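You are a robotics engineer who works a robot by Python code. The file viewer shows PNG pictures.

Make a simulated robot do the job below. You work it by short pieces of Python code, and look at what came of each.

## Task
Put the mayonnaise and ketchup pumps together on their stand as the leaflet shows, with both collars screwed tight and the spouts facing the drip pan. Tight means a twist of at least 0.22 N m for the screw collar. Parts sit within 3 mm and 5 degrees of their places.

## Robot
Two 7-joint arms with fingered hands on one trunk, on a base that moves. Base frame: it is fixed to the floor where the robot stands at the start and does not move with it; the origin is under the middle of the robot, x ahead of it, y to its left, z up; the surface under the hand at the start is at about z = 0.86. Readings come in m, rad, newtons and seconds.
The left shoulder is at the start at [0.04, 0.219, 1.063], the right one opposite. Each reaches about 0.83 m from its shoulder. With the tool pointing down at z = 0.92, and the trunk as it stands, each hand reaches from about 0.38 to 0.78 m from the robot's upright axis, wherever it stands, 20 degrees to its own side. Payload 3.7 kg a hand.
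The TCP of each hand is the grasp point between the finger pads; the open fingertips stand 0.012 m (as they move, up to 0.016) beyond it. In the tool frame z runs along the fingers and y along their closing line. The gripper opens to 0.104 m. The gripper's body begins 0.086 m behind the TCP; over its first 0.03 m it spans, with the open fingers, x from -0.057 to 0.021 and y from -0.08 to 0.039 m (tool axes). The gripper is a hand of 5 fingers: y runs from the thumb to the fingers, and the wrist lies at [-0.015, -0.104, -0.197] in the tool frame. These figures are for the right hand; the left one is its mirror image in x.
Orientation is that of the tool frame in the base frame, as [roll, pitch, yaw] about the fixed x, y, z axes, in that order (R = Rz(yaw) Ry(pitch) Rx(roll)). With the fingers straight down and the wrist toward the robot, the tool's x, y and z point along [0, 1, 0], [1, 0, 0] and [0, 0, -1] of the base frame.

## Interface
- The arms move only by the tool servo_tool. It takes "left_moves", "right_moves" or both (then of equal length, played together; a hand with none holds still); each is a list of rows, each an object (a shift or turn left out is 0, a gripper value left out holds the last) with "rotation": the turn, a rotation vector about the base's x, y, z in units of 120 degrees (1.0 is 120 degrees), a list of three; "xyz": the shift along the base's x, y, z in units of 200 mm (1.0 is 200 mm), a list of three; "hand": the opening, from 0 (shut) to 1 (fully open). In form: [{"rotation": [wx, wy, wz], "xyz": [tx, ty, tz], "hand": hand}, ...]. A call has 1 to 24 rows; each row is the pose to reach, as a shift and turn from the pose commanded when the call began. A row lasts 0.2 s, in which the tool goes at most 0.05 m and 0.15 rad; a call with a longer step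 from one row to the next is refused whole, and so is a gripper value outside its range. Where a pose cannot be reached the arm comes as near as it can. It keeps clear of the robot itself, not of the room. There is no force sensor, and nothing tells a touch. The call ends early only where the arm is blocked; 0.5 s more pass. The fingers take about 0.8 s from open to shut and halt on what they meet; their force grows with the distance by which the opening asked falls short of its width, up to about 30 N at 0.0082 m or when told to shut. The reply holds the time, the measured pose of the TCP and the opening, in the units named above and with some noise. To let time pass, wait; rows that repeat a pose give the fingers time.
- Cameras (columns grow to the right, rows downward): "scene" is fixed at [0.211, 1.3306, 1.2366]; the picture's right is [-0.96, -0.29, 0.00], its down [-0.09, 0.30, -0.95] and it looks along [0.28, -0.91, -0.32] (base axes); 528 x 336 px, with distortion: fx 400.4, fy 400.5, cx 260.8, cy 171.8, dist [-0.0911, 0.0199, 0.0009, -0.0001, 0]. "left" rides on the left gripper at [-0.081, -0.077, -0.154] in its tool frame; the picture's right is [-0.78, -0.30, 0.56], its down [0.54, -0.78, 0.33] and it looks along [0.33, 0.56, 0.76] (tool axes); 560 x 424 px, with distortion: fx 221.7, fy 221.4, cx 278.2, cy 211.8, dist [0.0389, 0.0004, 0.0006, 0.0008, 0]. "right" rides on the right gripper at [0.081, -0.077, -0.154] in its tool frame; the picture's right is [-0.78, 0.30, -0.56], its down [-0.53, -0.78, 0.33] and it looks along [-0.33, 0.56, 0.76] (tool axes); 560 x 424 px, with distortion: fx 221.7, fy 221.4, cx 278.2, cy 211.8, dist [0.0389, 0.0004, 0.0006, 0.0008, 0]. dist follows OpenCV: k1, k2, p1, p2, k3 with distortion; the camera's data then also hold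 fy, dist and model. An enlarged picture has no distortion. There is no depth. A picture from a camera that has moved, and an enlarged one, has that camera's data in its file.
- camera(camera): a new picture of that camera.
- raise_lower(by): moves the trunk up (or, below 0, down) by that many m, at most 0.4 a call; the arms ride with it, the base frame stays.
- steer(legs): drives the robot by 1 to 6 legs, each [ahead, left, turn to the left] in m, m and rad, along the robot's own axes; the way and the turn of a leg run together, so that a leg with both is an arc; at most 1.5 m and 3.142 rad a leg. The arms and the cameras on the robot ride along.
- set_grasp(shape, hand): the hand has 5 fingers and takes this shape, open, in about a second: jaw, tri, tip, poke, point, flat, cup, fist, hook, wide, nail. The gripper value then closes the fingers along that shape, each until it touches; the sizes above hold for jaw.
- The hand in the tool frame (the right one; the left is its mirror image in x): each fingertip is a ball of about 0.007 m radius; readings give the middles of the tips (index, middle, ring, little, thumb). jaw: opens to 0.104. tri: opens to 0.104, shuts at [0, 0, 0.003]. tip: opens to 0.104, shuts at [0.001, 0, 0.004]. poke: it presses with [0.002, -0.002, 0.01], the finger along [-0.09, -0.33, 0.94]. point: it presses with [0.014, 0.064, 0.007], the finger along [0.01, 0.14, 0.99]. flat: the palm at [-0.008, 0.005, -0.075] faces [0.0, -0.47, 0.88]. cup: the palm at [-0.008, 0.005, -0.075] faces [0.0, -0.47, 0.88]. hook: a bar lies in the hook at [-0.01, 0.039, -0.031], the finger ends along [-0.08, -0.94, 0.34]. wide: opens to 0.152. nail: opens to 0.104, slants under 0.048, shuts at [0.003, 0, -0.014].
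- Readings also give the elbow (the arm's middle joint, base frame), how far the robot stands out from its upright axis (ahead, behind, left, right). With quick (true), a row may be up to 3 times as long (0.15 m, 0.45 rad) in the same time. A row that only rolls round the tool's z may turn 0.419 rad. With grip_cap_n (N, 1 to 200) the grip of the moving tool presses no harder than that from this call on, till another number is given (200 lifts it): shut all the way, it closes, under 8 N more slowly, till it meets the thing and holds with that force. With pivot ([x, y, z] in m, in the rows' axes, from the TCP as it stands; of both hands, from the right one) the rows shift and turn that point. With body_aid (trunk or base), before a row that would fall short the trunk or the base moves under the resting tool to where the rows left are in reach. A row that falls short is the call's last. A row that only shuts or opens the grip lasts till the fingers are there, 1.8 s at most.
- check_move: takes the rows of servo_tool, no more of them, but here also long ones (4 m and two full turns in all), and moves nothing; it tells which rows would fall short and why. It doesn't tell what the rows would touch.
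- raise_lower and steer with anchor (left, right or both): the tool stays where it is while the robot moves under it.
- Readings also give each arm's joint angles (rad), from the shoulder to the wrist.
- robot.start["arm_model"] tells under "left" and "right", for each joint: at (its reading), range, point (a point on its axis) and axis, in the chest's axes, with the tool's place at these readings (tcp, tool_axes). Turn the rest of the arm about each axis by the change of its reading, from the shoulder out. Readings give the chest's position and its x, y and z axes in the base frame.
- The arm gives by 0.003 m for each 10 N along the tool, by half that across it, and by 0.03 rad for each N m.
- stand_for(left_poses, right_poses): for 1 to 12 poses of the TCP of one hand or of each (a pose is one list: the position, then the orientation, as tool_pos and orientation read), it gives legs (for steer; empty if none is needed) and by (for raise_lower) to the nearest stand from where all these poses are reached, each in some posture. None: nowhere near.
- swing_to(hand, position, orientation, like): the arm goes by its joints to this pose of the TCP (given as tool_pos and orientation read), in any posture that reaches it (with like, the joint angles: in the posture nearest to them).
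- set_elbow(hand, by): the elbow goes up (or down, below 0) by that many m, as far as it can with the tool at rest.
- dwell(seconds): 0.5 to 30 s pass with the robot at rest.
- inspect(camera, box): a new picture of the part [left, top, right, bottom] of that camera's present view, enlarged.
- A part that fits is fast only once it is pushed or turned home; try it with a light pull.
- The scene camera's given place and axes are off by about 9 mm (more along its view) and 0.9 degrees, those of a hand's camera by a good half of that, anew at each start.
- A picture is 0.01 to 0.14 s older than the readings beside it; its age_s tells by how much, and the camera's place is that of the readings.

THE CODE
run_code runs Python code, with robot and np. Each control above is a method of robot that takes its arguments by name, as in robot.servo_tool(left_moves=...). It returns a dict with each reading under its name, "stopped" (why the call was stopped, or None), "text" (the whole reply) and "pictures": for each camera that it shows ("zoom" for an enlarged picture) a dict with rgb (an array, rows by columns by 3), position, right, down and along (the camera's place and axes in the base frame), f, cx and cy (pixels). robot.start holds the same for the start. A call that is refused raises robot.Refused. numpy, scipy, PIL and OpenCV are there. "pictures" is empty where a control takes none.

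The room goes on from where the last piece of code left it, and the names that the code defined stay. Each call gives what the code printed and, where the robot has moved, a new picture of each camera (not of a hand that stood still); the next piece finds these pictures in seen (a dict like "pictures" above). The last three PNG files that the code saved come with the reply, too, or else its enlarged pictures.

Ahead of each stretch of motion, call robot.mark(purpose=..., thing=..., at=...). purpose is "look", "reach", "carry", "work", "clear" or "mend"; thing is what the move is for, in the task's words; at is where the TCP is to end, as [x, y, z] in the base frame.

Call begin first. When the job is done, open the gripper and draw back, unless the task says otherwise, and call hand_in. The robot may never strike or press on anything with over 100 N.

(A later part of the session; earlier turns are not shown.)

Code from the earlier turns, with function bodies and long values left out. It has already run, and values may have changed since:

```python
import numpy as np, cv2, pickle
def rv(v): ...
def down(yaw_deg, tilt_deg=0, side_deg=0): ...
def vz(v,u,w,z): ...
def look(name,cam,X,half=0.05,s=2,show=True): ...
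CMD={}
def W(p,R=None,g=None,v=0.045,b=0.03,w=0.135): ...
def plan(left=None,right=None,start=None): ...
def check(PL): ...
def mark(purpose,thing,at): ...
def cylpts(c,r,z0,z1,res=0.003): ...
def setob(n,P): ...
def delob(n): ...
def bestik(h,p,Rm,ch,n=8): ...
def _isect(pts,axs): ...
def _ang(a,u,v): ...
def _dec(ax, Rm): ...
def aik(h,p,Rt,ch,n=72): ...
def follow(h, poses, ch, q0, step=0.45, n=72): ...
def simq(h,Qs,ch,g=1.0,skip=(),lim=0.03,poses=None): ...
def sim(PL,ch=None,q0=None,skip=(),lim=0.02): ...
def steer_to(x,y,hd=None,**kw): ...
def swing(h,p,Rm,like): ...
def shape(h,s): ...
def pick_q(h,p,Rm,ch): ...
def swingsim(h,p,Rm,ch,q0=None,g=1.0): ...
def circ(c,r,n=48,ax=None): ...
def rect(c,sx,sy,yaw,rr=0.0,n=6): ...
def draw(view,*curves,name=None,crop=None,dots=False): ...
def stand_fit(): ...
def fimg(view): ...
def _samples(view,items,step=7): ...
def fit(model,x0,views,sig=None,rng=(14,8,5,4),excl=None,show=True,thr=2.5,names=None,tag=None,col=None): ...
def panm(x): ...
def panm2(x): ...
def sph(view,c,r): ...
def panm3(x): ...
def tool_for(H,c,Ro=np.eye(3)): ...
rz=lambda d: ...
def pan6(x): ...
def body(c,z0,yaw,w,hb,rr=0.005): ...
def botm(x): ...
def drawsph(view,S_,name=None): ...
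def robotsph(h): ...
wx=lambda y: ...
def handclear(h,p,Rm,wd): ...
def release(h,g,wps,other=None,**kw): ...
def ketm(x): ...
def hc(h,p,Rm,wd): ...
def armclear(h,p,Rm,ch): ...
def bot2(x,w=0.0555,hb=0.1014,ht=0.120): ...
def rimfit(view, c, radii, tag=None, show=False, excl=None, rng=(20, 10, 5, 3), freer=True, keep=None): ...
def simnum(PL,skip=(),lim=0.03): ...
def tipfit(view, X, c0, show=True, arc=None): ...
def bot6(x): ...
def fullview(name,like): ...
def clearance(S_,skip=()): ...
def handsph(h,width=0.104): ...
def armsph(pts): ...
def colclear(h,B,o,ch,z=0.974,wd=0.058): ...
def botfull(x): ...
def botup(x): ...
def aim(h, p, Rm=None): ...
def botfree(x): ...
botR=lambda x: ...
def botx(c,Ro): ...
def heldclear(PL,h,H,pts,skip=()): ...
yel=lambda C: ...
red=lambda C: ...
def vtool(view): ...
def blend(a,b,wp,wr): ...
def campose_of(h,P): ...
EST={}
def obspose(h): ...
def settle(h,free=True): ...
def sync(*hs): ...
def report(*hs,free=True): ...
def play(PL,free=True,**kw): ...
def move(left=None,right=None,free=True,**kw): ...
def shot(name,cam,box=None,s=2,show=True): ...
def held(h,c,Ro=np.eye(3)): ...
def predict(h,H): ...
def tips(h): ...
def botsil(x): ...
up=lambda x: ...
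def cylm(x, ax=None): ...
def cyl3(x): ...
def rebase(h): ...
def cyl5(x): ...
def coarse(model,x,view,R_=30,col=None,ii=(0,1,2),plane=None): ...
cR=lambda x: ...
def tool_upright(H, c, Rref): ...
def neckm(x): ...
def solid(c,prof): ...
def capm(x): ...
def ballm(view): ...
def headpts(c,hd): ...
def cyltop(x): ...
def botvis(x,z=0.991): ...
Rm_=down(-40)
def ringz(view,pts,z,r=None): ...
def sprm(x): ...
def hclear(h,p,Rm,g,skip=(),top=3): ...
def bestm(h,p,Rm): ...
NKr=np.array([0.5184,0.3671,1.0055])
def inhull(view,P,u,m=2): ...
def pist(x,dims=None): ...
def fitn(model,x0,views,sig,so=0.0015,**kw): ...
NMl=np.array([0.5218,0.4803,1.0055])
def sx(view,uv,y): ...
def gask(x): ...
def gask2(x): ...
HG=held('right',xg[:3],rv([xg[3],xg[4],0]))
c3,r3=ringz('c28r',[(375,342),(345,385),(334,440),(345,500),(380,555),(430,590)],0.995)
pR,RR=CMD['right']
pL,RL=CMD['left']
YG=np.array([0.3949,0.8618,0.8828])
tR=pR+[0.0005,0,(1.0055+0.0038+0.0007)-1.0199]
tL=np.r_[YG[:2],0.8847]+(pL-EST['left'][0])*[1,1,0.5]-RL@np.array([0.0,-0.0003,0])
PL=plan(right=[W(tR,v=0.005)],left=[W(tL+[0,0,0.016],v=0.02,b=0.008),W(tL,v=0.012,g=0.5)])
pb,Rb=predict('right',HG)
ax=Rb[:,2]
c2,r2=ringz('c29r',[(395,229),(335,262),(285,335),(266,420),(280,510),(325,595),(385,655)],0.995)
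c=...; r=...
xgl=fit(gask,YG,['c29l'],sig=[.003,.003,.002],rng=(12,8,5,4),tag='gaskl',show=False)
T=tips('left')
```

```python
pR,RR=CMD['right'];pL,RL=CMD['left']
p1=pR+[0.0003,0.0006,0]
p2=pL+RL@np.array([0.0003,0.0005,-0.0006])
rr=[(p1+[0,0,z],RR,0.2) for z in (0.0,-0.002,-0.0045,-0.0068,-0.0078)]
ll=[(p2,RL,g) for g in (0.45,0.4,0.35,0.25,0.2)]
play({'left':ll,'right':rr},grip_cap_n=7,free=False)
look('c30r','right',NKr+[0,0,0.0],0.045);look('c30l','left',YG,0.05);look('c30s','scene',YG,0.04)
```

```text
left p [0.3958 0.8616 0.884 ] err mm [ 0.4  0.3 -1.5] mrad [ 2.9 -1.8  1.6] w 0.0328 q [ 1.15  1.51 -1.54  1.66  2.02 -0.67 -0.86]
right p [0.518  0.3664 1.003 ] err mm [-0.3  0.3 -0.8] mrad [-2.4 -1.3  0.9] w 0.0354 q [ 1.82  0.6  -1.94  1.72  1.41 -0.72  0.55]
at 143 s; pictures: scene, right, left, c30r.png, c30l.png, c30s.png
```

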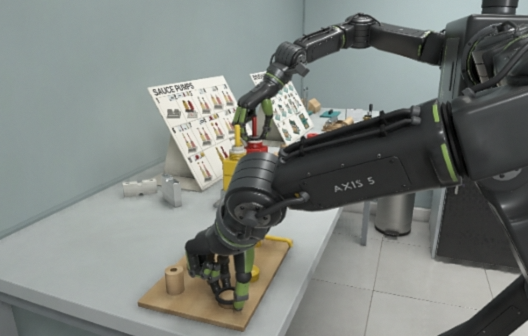

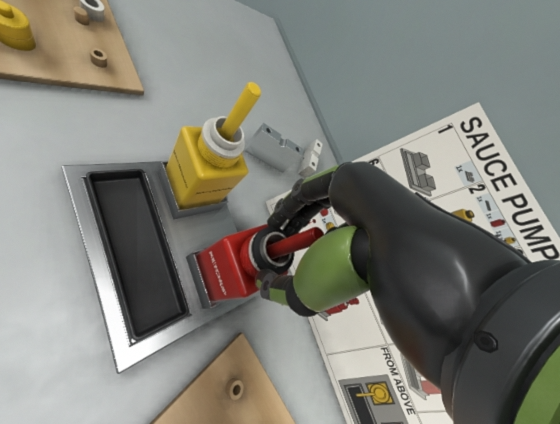

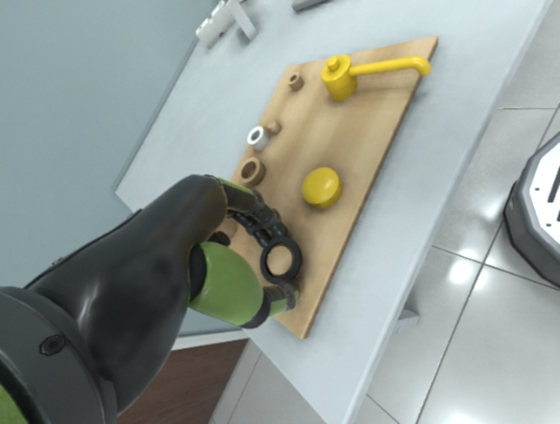

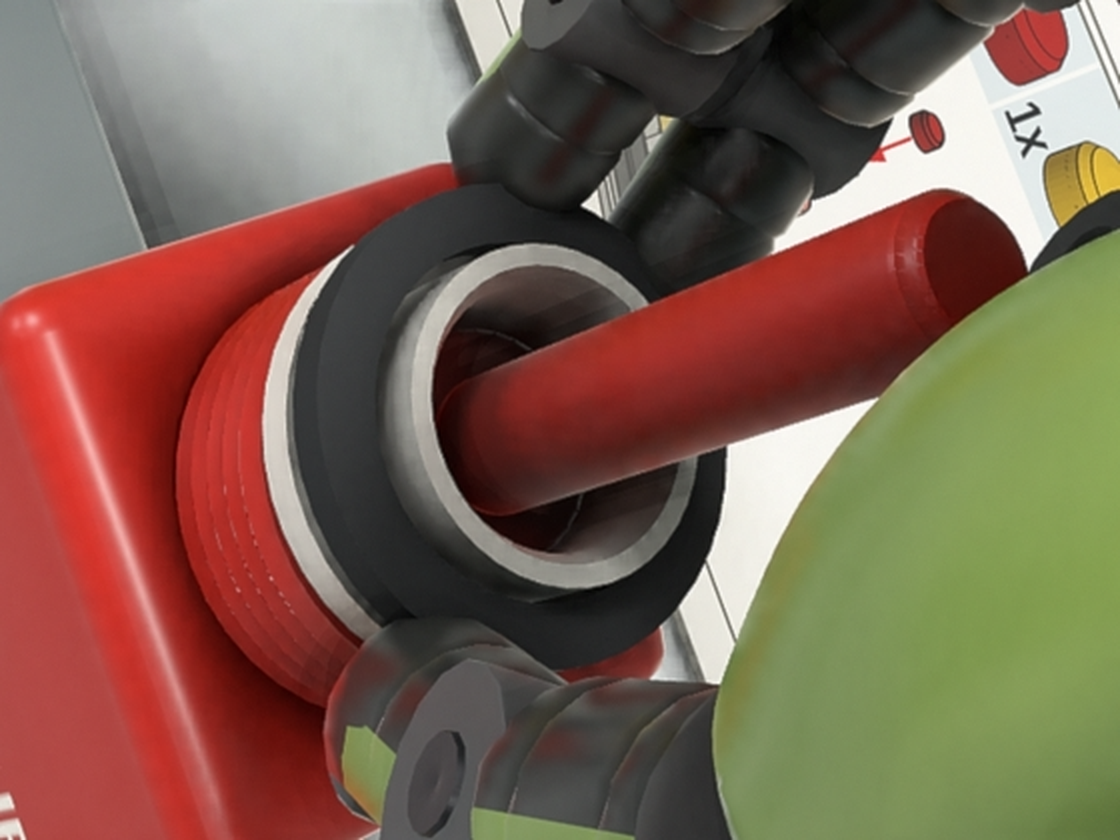

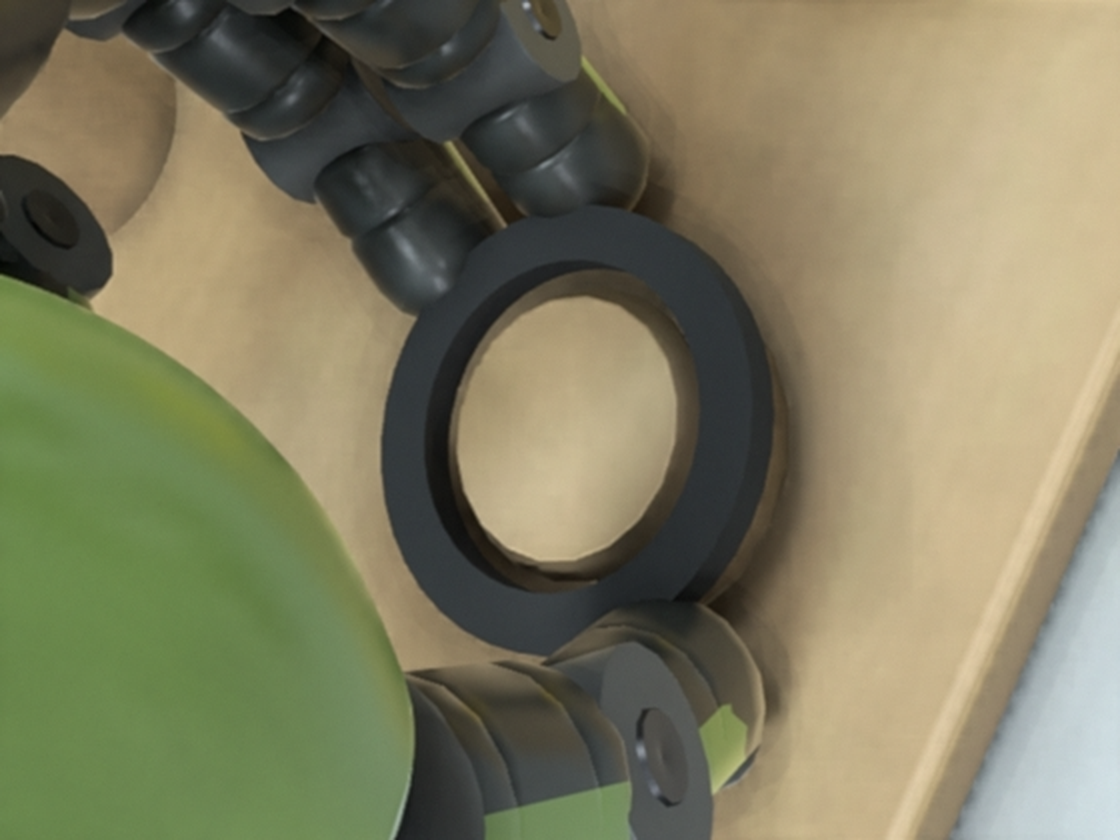

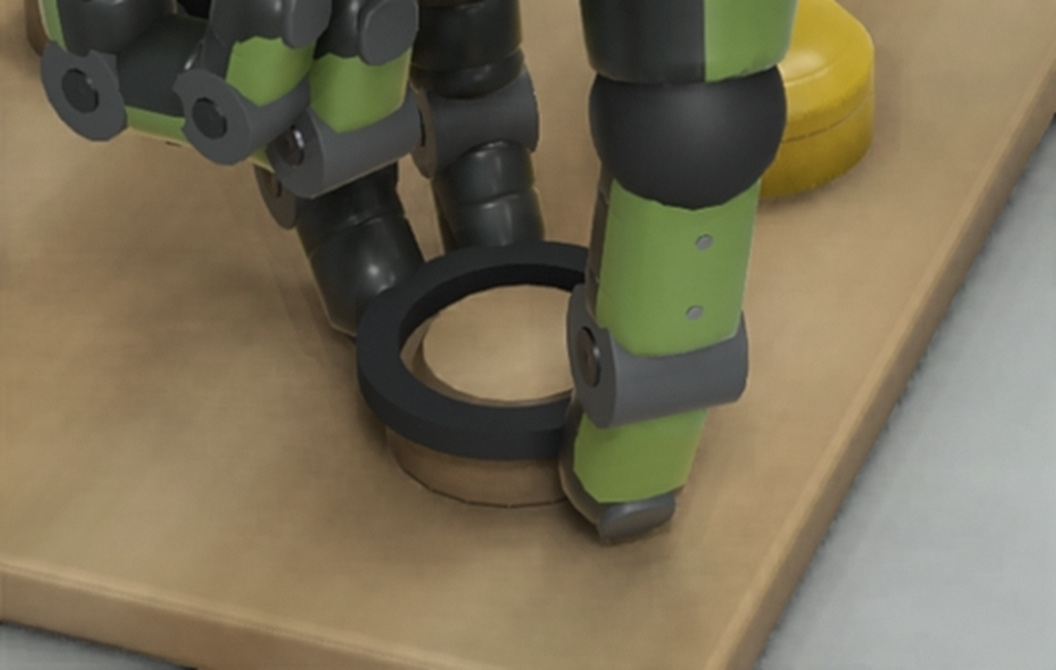

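```python
pR,RR=CMD['right'];pL,RL=CMD['left']
mark('clear','gasket on the ketchup pump body',pR+[0,0,0.075])
rr=[(pR+[0,0,0.0],RR,0.34),(pR,RR,0.5),(pR+[0,0,0.002],RR,0.55),(pR+[0,0,0.012],RR,0.55),(pR+[0,0,0.032],RR,0.55),(pR+[0,0,0.055],RR,0.55),(pR+[0,0,0.072],RR,0.55)]
ll=[(pL+[0,0,z],RL,0.2) for z in (0.002,0.006,0.012,0.022,0.034,0.044,0.05)]
play({'left':ll,'right':rr})
X=EST['left'][0]+[0,0,-0.002]
look('c31r','right',NKr+[0,0,0.0],0.045);look('c31l','left',X,0.045);look('c31s','scene',X,0.04)
```

```text
left p [0.3951 0.8614 0.9353] err mm [-0.5  0.1 -0.5] mrad [ 2.6 -1.6  1.2] w 0.032 q [ 1.22  1.56 -1.46  1.72  1.97 -0.8  -0.76]
right p [0.5185 0.3662 1.0754] err mm [ 0.5  0.2 -0.9] mrad [ 0.2 -1.2 -0.9] w 0.0566 q [ 1.94  0.6  -1.87  1.69  1.59 -0.84  0.45]
at 145 s; pictures: scene, right, left, c31r.png, c31l.png, c31s.png
```

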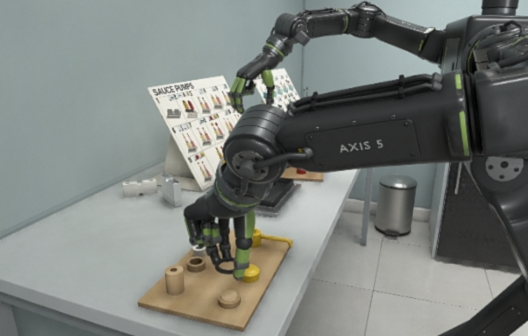

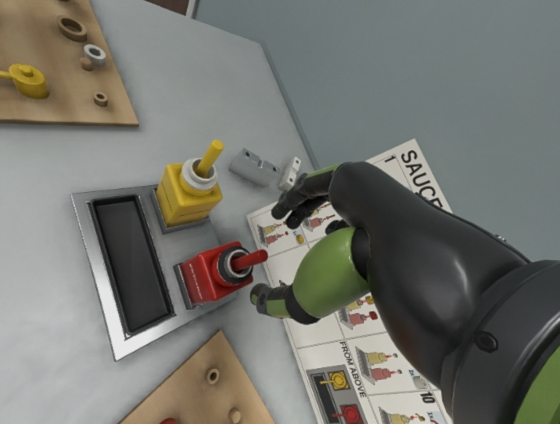

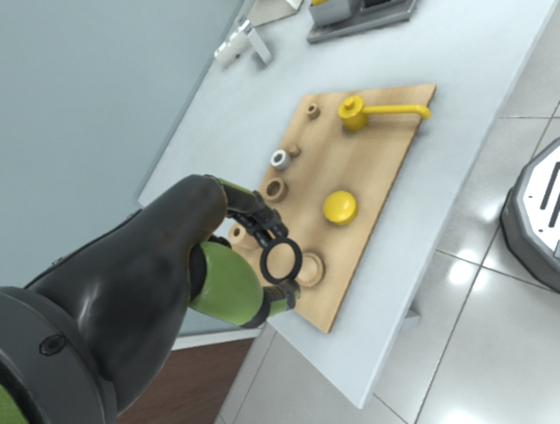

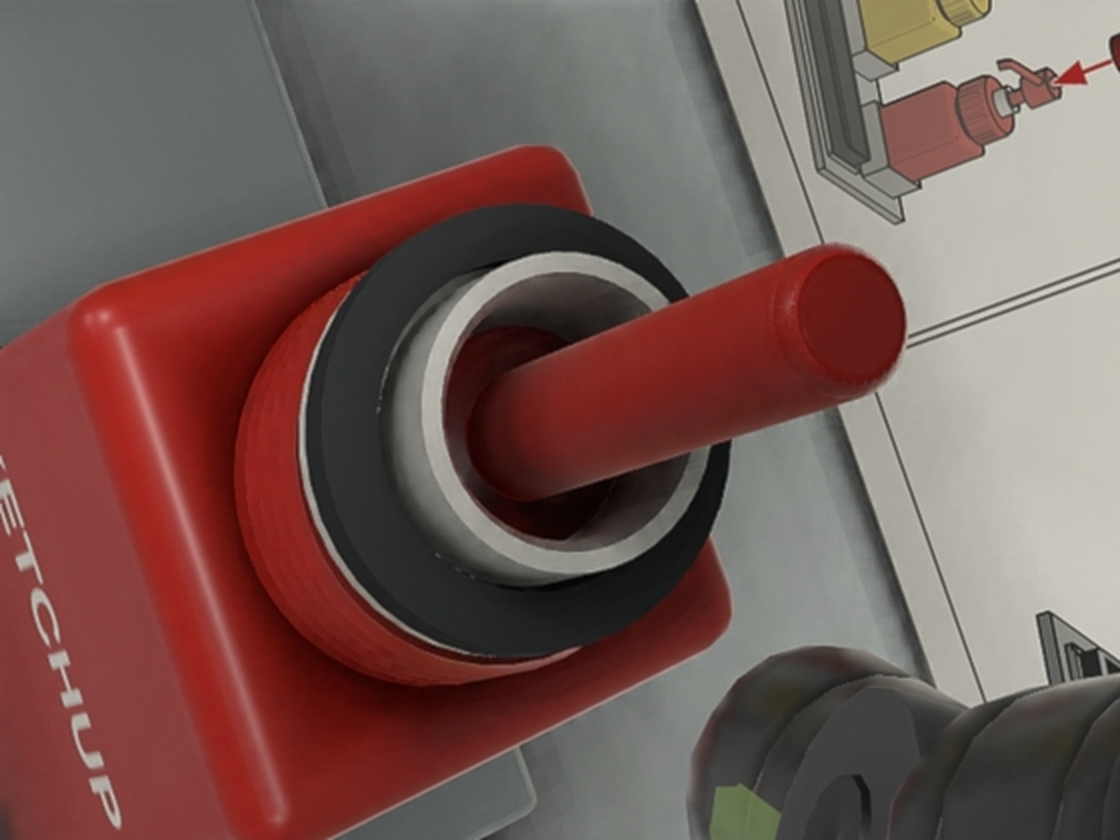

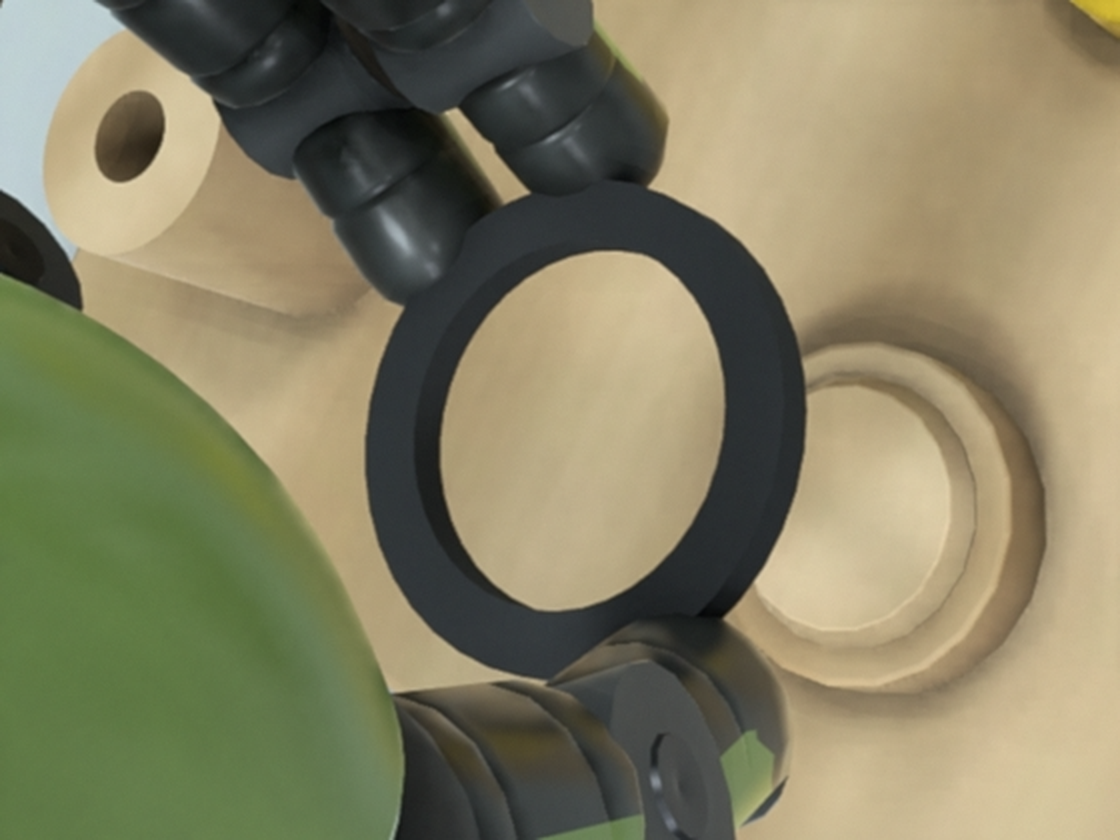

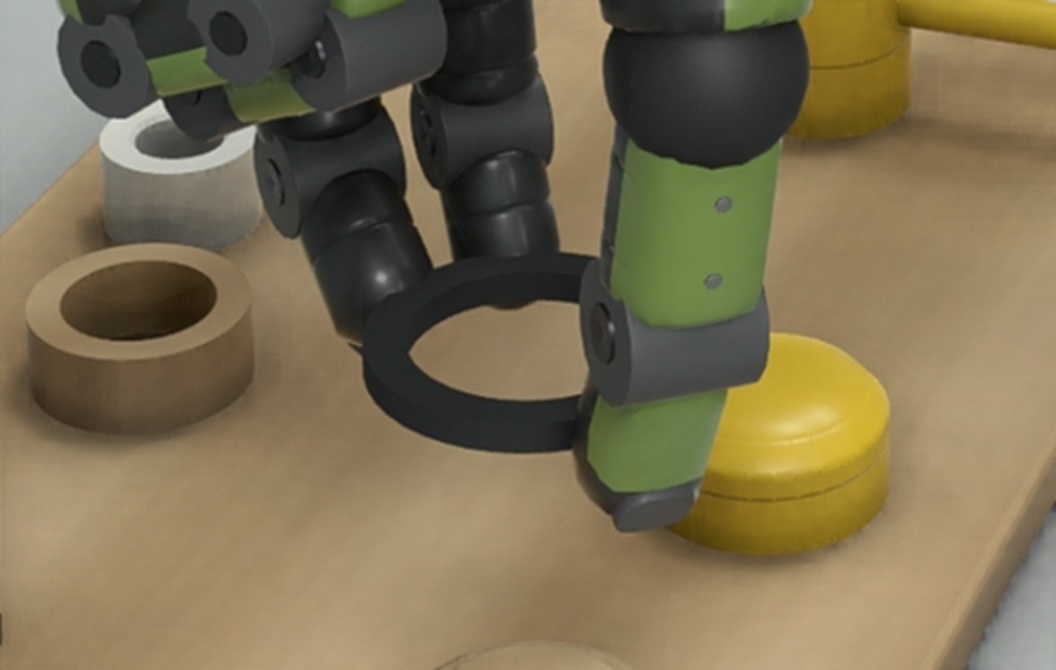

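```python
p0=EST['left'][0]+[0,0,-0.0015]
xg=fit(gask2,np.r_[p0,0,0],['c31l'],sig=[.003,.003,.002,.05,.05],rng=(14,8,5,4),tag='gask',show=False)
HGL=held('left',xg[:3],rv([xg[3],xg[4],0]));print(HGL[0])
delob('ygas')
RC=np.array([0.4619,-0.2105,0.8885]);YC=np.array([0.3403,-0.2105,0.8885])
setob('rcol',cylpts(RC,0.0265,0.861,0.8885));setob('ycol',cylpts(YC,0.0265,0.861,0.8885))
for nm,C in (('rcol',RC),('ycol',YC)):
  for hd in range(-80,120,20):
    p=np.r_[C[:2],0.88];print(nm,hd,bestm('right',p,down(hd)),hclear('right',p,down(hd),0.68,skip=(nm,),top=2))
for nm,C in (('K',NKr),('M',NMl)):
  print(nm,[(hd,bestm('right',np.r_[C[:2],1.005],down(hd))) for hd in range(-100,181,20)])
shot('c31r0','right');look('c31s3','scene',[0.40,-0.25,0.88],0.1)
```

```text
gask [ 0.3952  0.8623  0.9334  0.0193 -0.0169] sd [0.0001 0.     0.0002 0.0028 0.0025] n [334] inl 0.95
[ 0.0008 -0.0005  0.0019]
rcol -80 0.82 [('leaf2', 0.0419), ('ycol', 0.0571)]
rcol -60 1.04 [('leaf2', 0.03), ('ycol', 0.0606)]
rcol -40 1.2 [('leaf2', 0.0217), ('ycol', 0.0569)]
rcol -20 1.1 [('leaf2', 0.0176), ('ycol', 0.0467)]
rcol 0 0.89 [('leaf2', 0.0172), ('ycol', 0.0428)]
rcol 20 0.53 [('leaf2', 0.0175), ('ycol', 0.0467)]
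rcol 40 None [('leaf2', 0.0226), ('ycol', 0.0569)]
rcol 60 None [('leaf2', 0.032), ('ycol', 0.0709)]
rcol 80 None [('leaf2', 0.0362), ('ycol', 0.0858)]
rcol 100 None [('leaf2', 0.0443), ('ycol', 0.0785)]
ycol -80 0.83 [('rcol', 0.0785), ('leaf2', 0.1614)]
ycol -60 0.85 [('rcol', 0.062), ('leaf2', 0.1479)]
ycol -40 0.84 [('rcol', 0.0478), ('leaf2', 0.1382)]
ycol -20 0.83 [('rcol', 0.0394), ('leaf2', 0.1338)]
ycol 0 0.63 [('rcol', 0.0398), ('leaf2', 0.1342)]
ycol 20 0.38 [('rcol', 0.04), ('leaf2', 0.1353)]
ycol 40 0.72 [('rcol', 0.0488), ('leaf2', 0.1408)]
ycol 60 0.46 [('rcol', 0.0457), ('leaf2', 0.1386)]
ycol 80 None [('rcol', 0.0494), ('leaf2', 0.1421)]
ycol 100 None [('rcol', 0.0571), ('leaf2', 0.1498)]
K [(-100, np.float64(0.23)), (-80, np.float64(0.34)), (-60, np.float64(0.42)), (-40, np.float64(0.53)), (-20, np.float64(0.61)), (0, np.float64(0.73)), (20, np.float64(0.74)), (40, np.float64(0.81)), (60, np.float64(0.94)), (80, np.float64(0.92)), (100, np.float64(0.74)), (120, np.float64(0.53)), (140, np.float64(0.31)), (160, None), (180, None)]
M [(-100, None), (-80, np.float64(0.01)), (-60, np.float64(0.16)), (-40, np.float64(0.3)), (-20, np.float64(0.43)), (0, np.float64(0.55)), (20, np.float64(0.65)), (40, np.float64(0.71)), (60, np.float64(0.72)), (80, np.float64(0.67)), (100, np.float64(0.56)), (120, np.float64(0.37)), (140, None), (160, None), (180, None)]
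at 145 s; pictures: c31r0.png, c31s3.png
```

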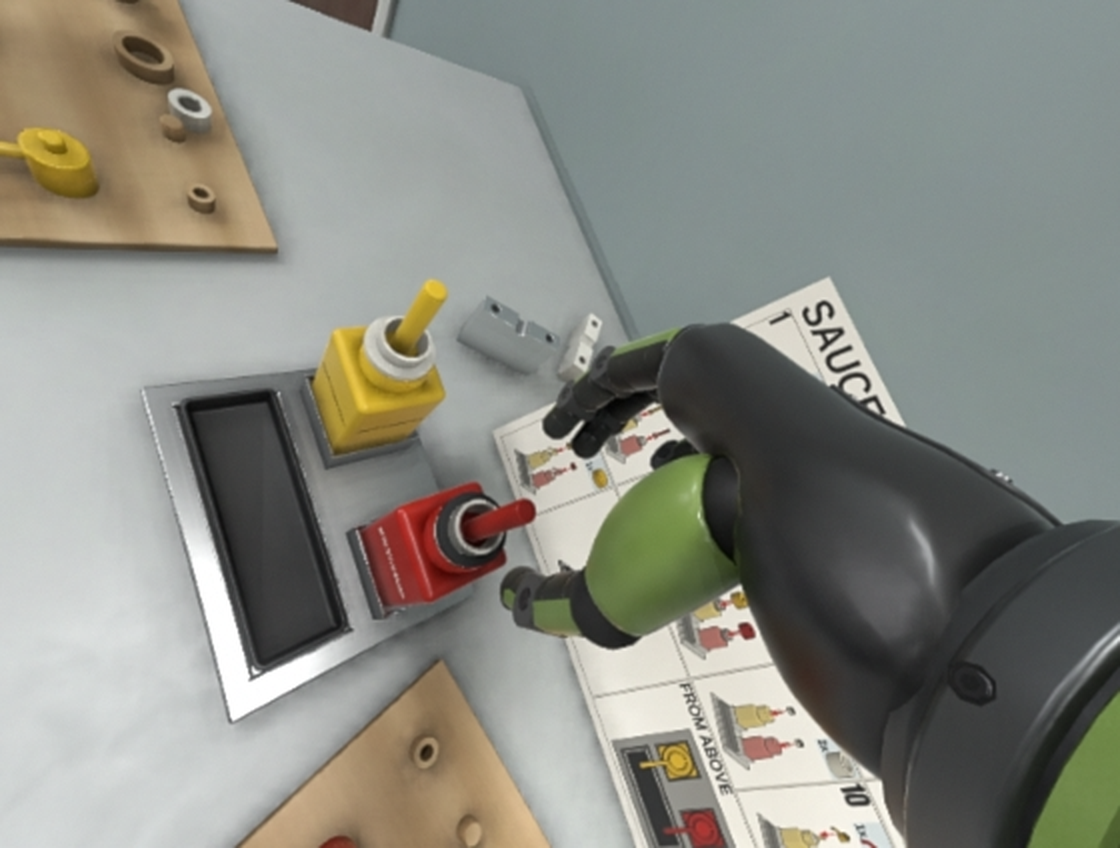

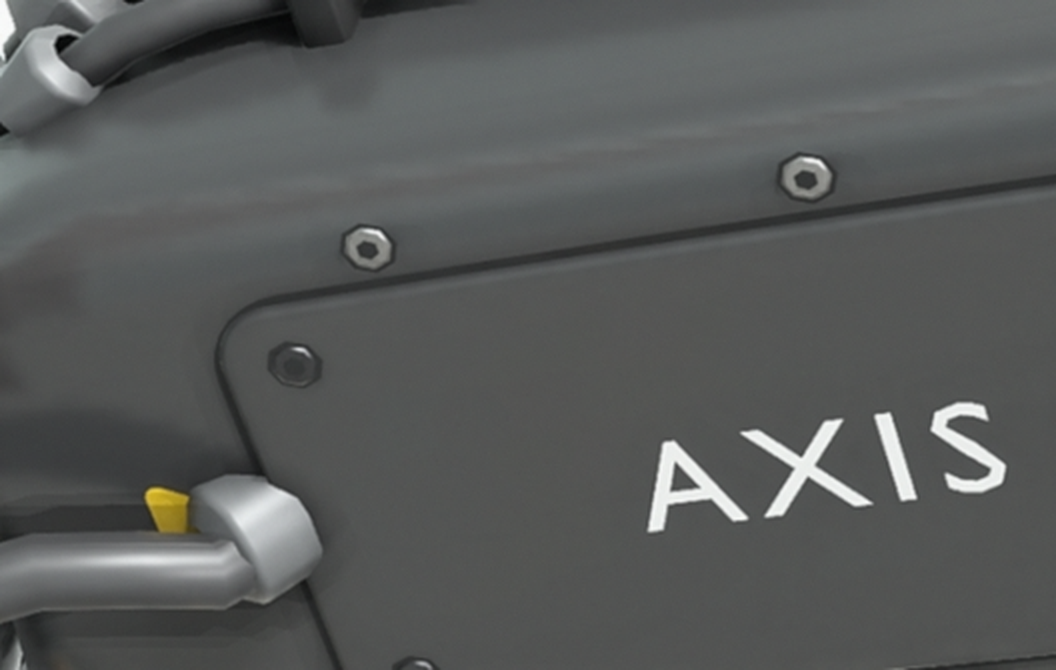

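```python
pR,RR=CMD['right'];pL,RL=CMD['left']
setob('kgas',cylpts(NKr,0.0203,0.995,0.999))
NMl=np.array([0.5217,0.4801,1.0055])
tL,RtL=tool_upright(HGL,np.r_[NMl[:2],1.0055+0.010+0.004],Rm_)
wl=[W(pL+[0.025,-0.09,0.10],v=0.045,b=0.05),W(np.r_[tL[:2],1.095]+[0,0.02,0],RtL,b=0.02),W(np.r_[tL[:2],1.075],b=0.006,v=0.03),W(tL,v=0.02)]
Rc_=down(-15)
wr=[W(pR+[-0.015,-0.07,0.004],down(36),b=0.04),W([0.45,-0.16,0.99],down(-12),g=0.7,b=0.05),W([RC[0],RC[1],0.94],Rc_,b=0.015),W([RC[0],RC[1],0.918],v=0.02)]
PL=plan(left=wl,right=wr);simnum(PL);sim({'right':PL['right']});check(PL)
GSL=[np.r_[p,0.003] for p in circ(HGL[0]+[0,0,0.002],0.0177,16)]
heldclear(PL,'left',HGL,GSL)
```

```text
left err 0.0000 [ 1.48  0.58 -1.42  1.65  1.28 -1.07  0.42] [0.294 0.805 1.189] {('hand', 'mneck'): (0.016, 16), ('hand', 'mcyl'): (0.002, 16), ('hand', 'mrod'): (0.004, 14)}
right err 0.0000 [ 1.77  1.39 -2.18  1.15  1.81 -0.57 -0.04] [ 0.098 -0.101  1.213] {('hand', 'krod'): (0.015, 1), ('hand', 'rcol'): (0.021, 16)}
right 17 rows margin 0.61 q [ 0.52  1.32 -0.52  1.15  1.39 -0.84 -0.03] {('hand', 'krod'): (0.015, 1)}
  arm-arm 0.328 at 5
17 rows: every row is in reach
left held {'mneck': (0.029, 16), 'mcyl': (0.015, 16), 'mrod': (0.009, 14)}
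at 145 s; pictures: scene
```

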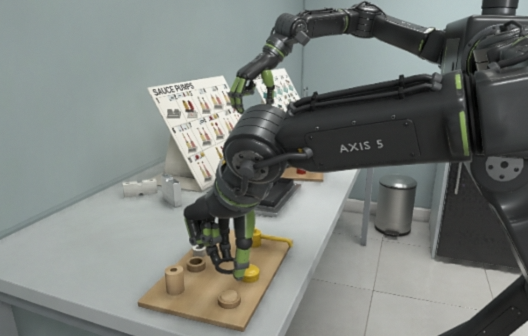

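```python
mark('carry','gasket to the mayonnaise pump body',[NMl[0],NMl[1],1.003])
play(PL)
look('c32r','right',RC+[0,0,-0.01],0.055);look('c32l','left',NMl+[0,0,0.01],0.05);look('c32s','scene',NMl+[0,0,0.01],0.04)
```

```text
left p [0.5218 0.4799 1.0211] err mm [ 0.6  1.8 -0.6] mrad [2.6 1.  2.4] w 0.0321 q [ 1.52  0.59 -1.48  1.66  1.3  -1.03  0.43]
right p [ 0.4617 -0.21    0.918 ] err mm [-0.5  1.4 -0. ] mrad [3.3 2.7 3. ] w 0.0699 q [ 1.7   1.4  -2.09  1.16  1.77 -0.58 -0.03]
at 149 s; pictures: scene, right, left, c32r.png, c32l.png, c32s.png
```

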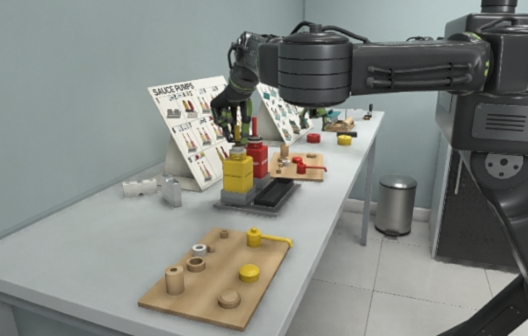

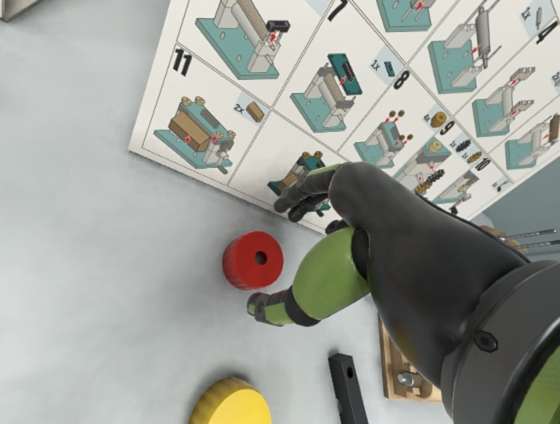

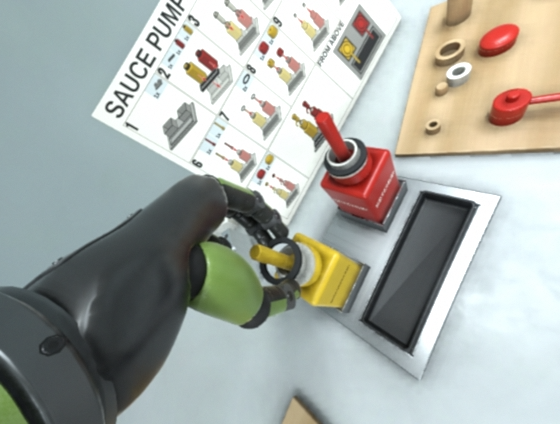

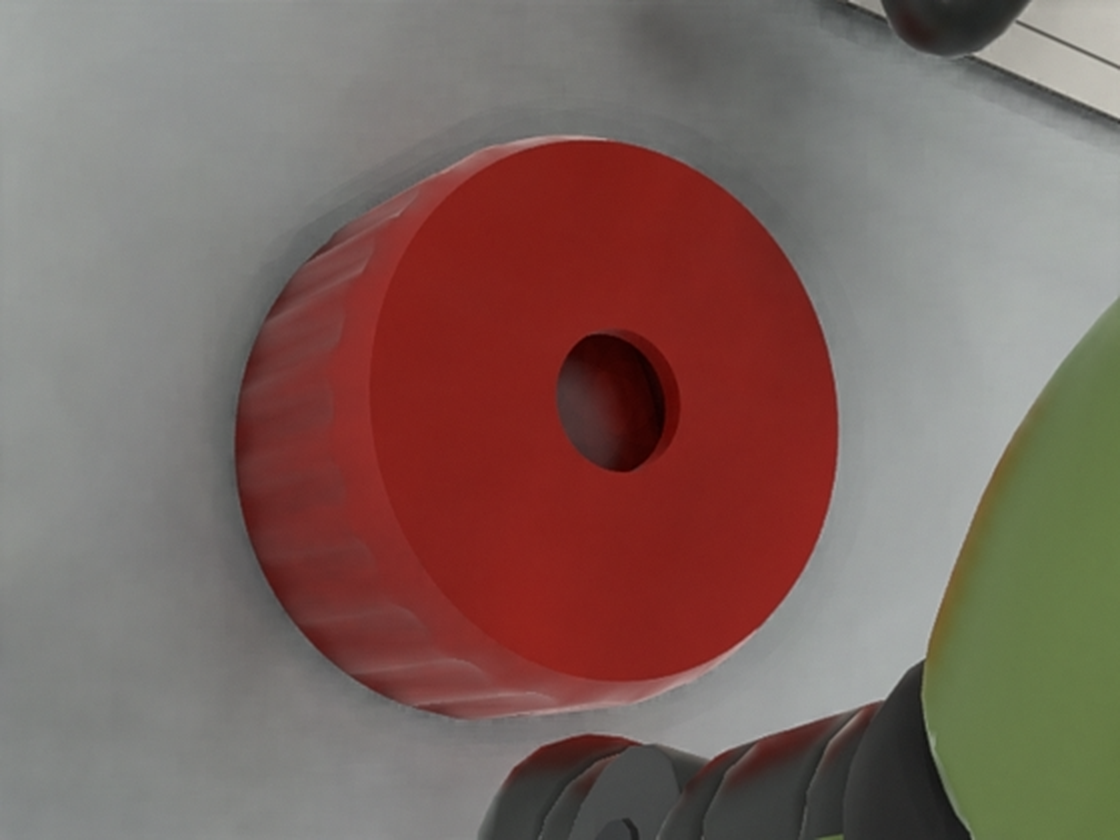

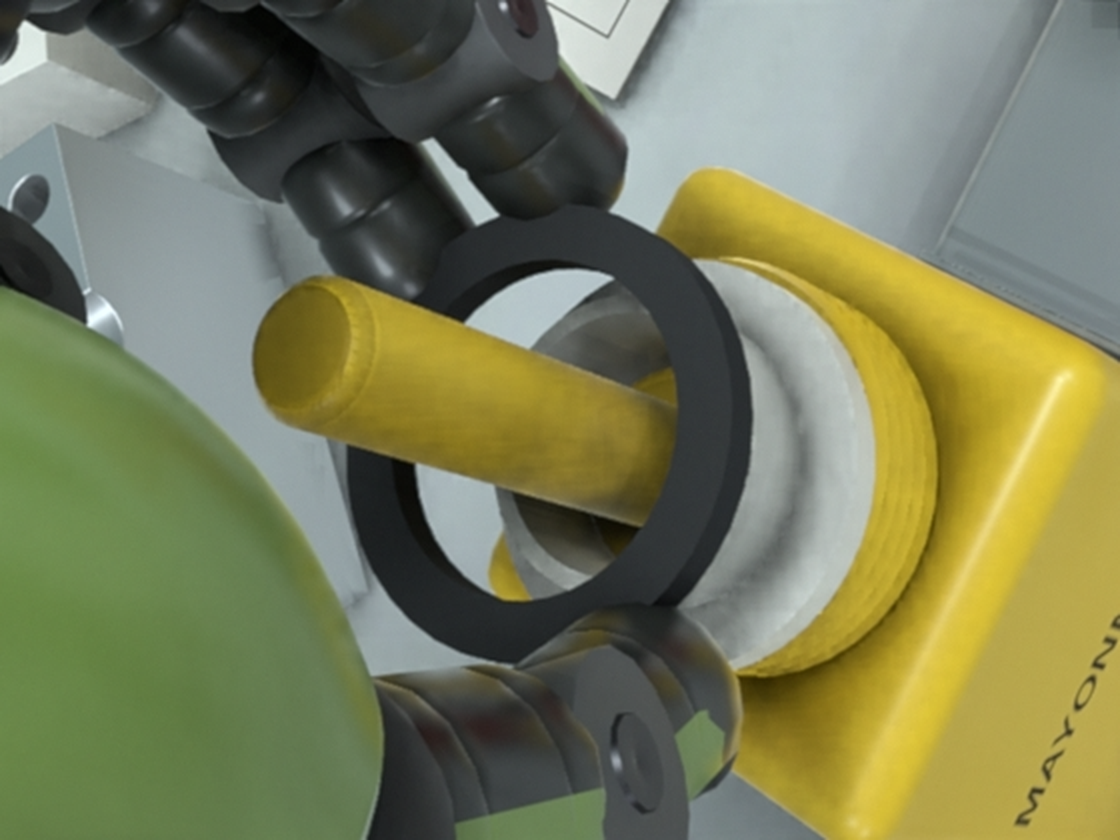

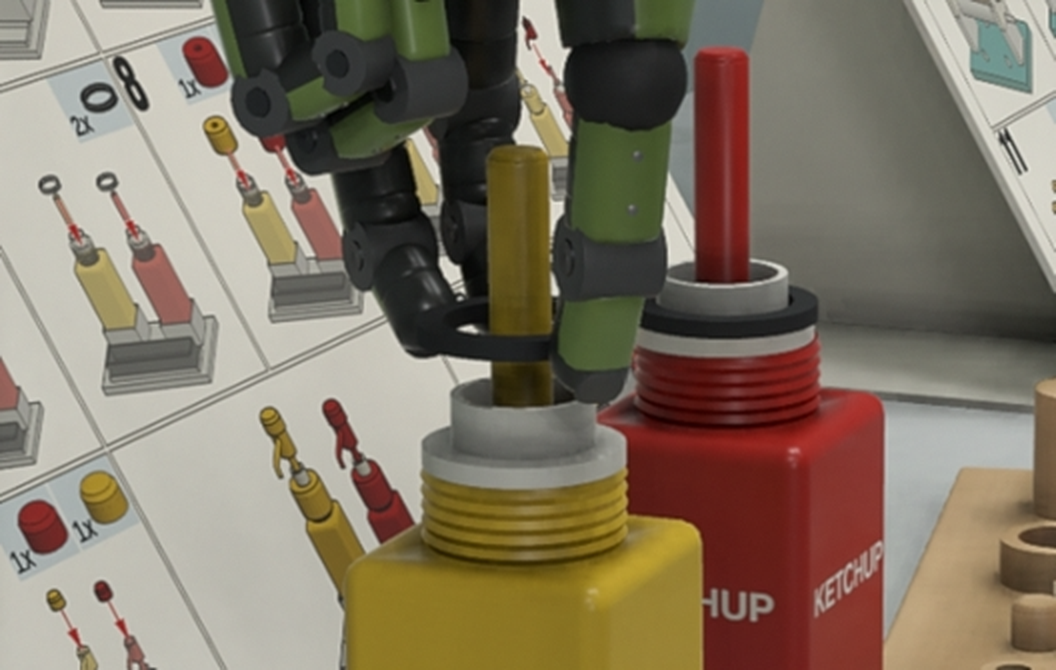

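```python
pb,Rb=predict('left',HGL);ax=Rb[:,2]
xg=fit(gask2,np.r_[pb,-ax[1],ax[0]],['c32l'],sig=[.002,.002,.0002,.01,.01],rng=(6,4),tag='gask',show=False);print(pb)
c2,r2=ringz('c32l',[(715,260),(775,285),(828,350),(855,420),(858,480),(840,555),(795,620),(735,655)],0.995)
c4,r4=ringz('c32l',[(610,297),(570,314),(540,345),(497,490),(506,535),(535,573),(570,590)],1.0055)
c,r=ringz('c32l',[(640,314),(600,317),(565,340),(514,495),(528,535),(560,566),(590,574)],1.0055)
print('scene gasket',sx('c32s',(519,322),0.4801),'rim',sx('c32s',(523,396),0.4801))
CDm=dict(ro=0.0265,rt=0.0245,h=0.028,ch=0.002,rh=0.0063)
def collar(x):
    D=dict(CDm)
    if len(x)>5: D.update(ro=x[5],rt=x[6],h=x[7],ch=x[8],rh=x[9])
    Rm=rv([x[3],x[4],0]) if len(x)>3 else np.eye(3);c=np.array(x[:3]);f=lambda z,r:circ([0,0,z],r,48)@Rm.T+c
    return [('hull',np.vstack([f(0,D['rt']),f(-D['ch'],D['ro']),f(-D['h'],D['ro'])])),('curve',f(0,D['rt'])),('curve',f(0,D['rh']))]
look('c32s2','scene',RC+[0,0,-0.01],0.04,show=False)
x0=np.r_[vz('c32r',618,400,0.8885),0,0,0.0265,0.0245,0.028,0.002,0.0063]
xc=fitn(collar,x0,['c32r','c32s2'],sig=[.002,.002,.001,.001,.001,.001,.001,.001,.001,.001],rng=(14,10,6,4),tag='collar',thr=1.5)
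```

```text
gask [ 0.5221  0.4809  1.0193  0.0009 -0.0014] sd [0.0001 0.     0.0001 0.0032 0.0031] n [270] inl 0.91
[0.5219 0.4808 1.0193]
ring [0.5215 0.4798] r 0.0200 res mm [ 0.22  0.04 -0.46 -0.1   0.1   0.34  0.25 -0.39]
ring [0.5209 0.4799] r 0.0143 res mm [ 0.14  0.13 -0.34 -0.16  0.37  0.2  -0.34]
ring [0.5212 0.4798] r 0.0124 res mm [ 0.01  0.18 -0.21 -0.14  0.23  0.17 -0.25]
scene gasket [0.5227 0.4801 1.0192] rim [0.5221 0.4801 1.0045]
collar [ 0.4612 -0.2116  0.8895  0.0007 -0.0003  0.0271  0.0255  0.0286  0.0042  0.0068  0.0008  0.     -0.0007] sd [0.0002 0.0003 0.0005 0.0009 0.0008 0.0001 0.0001 0.0001 0.0002 0.     0.0003 0.0015 0.0005] n [547, 133] inl 0.92
at 149 s; pictures: collar.png
```

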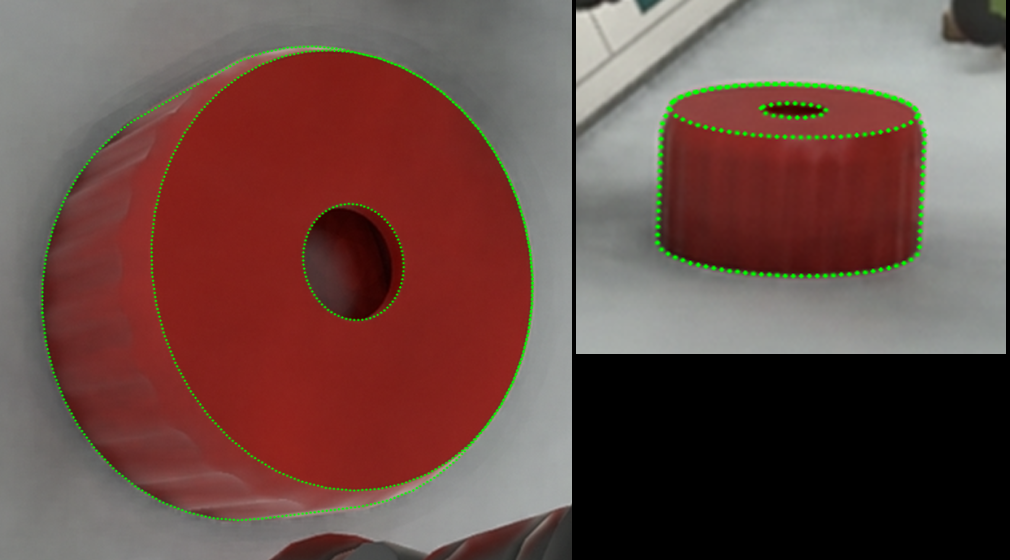

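```python
CDm.update(ro=0.0271,rt=0.0255,h=0.0286,ch=0.0042,rh=0.0068)
pR,RR=CMD['right'];pL,RL=CMD['left']
RC=np.array([0.4612,-0.2116,0.8893])
tL=pL+[-0.0006,-0.001,(1.0055+0.0038+0.0005)-1.0193]
tR=np.r_[RC[:2],0.8795]+(pR-EST['right'][0])*[1,1,0.5]-RR@np.array([0.0003,0.0008,0])
PL=plan(left=[W(tL+[0,0,0.003],v=0.005,b=0.002),W(tL,v=0.004)],right=[W(tR+[0,0,0.022],v=0.02,b=0.008),W(tR,v=0.012,g=0.64)]);simnum(PL)
mark('carry','gasket onto the mayonnaise pump body',tL+[0,0,-0.009])
play(PL)
look('c33r','right',RC+[0,0,-0.01],0.055);look('c33l','left',NMl+[0,0,0.003],0.045);look('c33s','scene',NMl+[0,0,0.005],0.04)
```

```text
left err 0.0000 [ 1.5   0.6  -1.49  1.66  1.29 -1.01  0.43] [0.292 0.805 1.196] {('hand', 'mbot'): (0.024, 3), ('hand', 'mneck'): (0.006, 3), ('hand', 'mcyl'): (-0.005, 3), ('hand', 'mrod'): (0.004, 0)}
right err 0.0000 [ 1.6   1.36 -2.11  1.11  1.87 -0.47 -0.08] [ 0.109 -0.103  1.202] {('hand', 'leaf2'): (0.02, 3), ('hand', 'rcol'): (0.005, 3)}
left p [0.5207 0.4782 1.0115] err mm [-0.9 -0.4 -0.9] mrad [2.  1.6 1.2] w 0.0321 q [ 1.5   0.59 -1.49  1.66  1.28 -1.02  0.44]
right p [ 0.4601 -0.212   0.8796] err mm [-0.9  0.2  0.2] mrad [2.3 4.  1.6] w 0.0653 q [ 1.57  1.36 -2.08  1.1   1.9  -0.48 -0.11]
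at 151 s; pictures: scene, right, left, c33r.png, c33l.png, c33s.png
```

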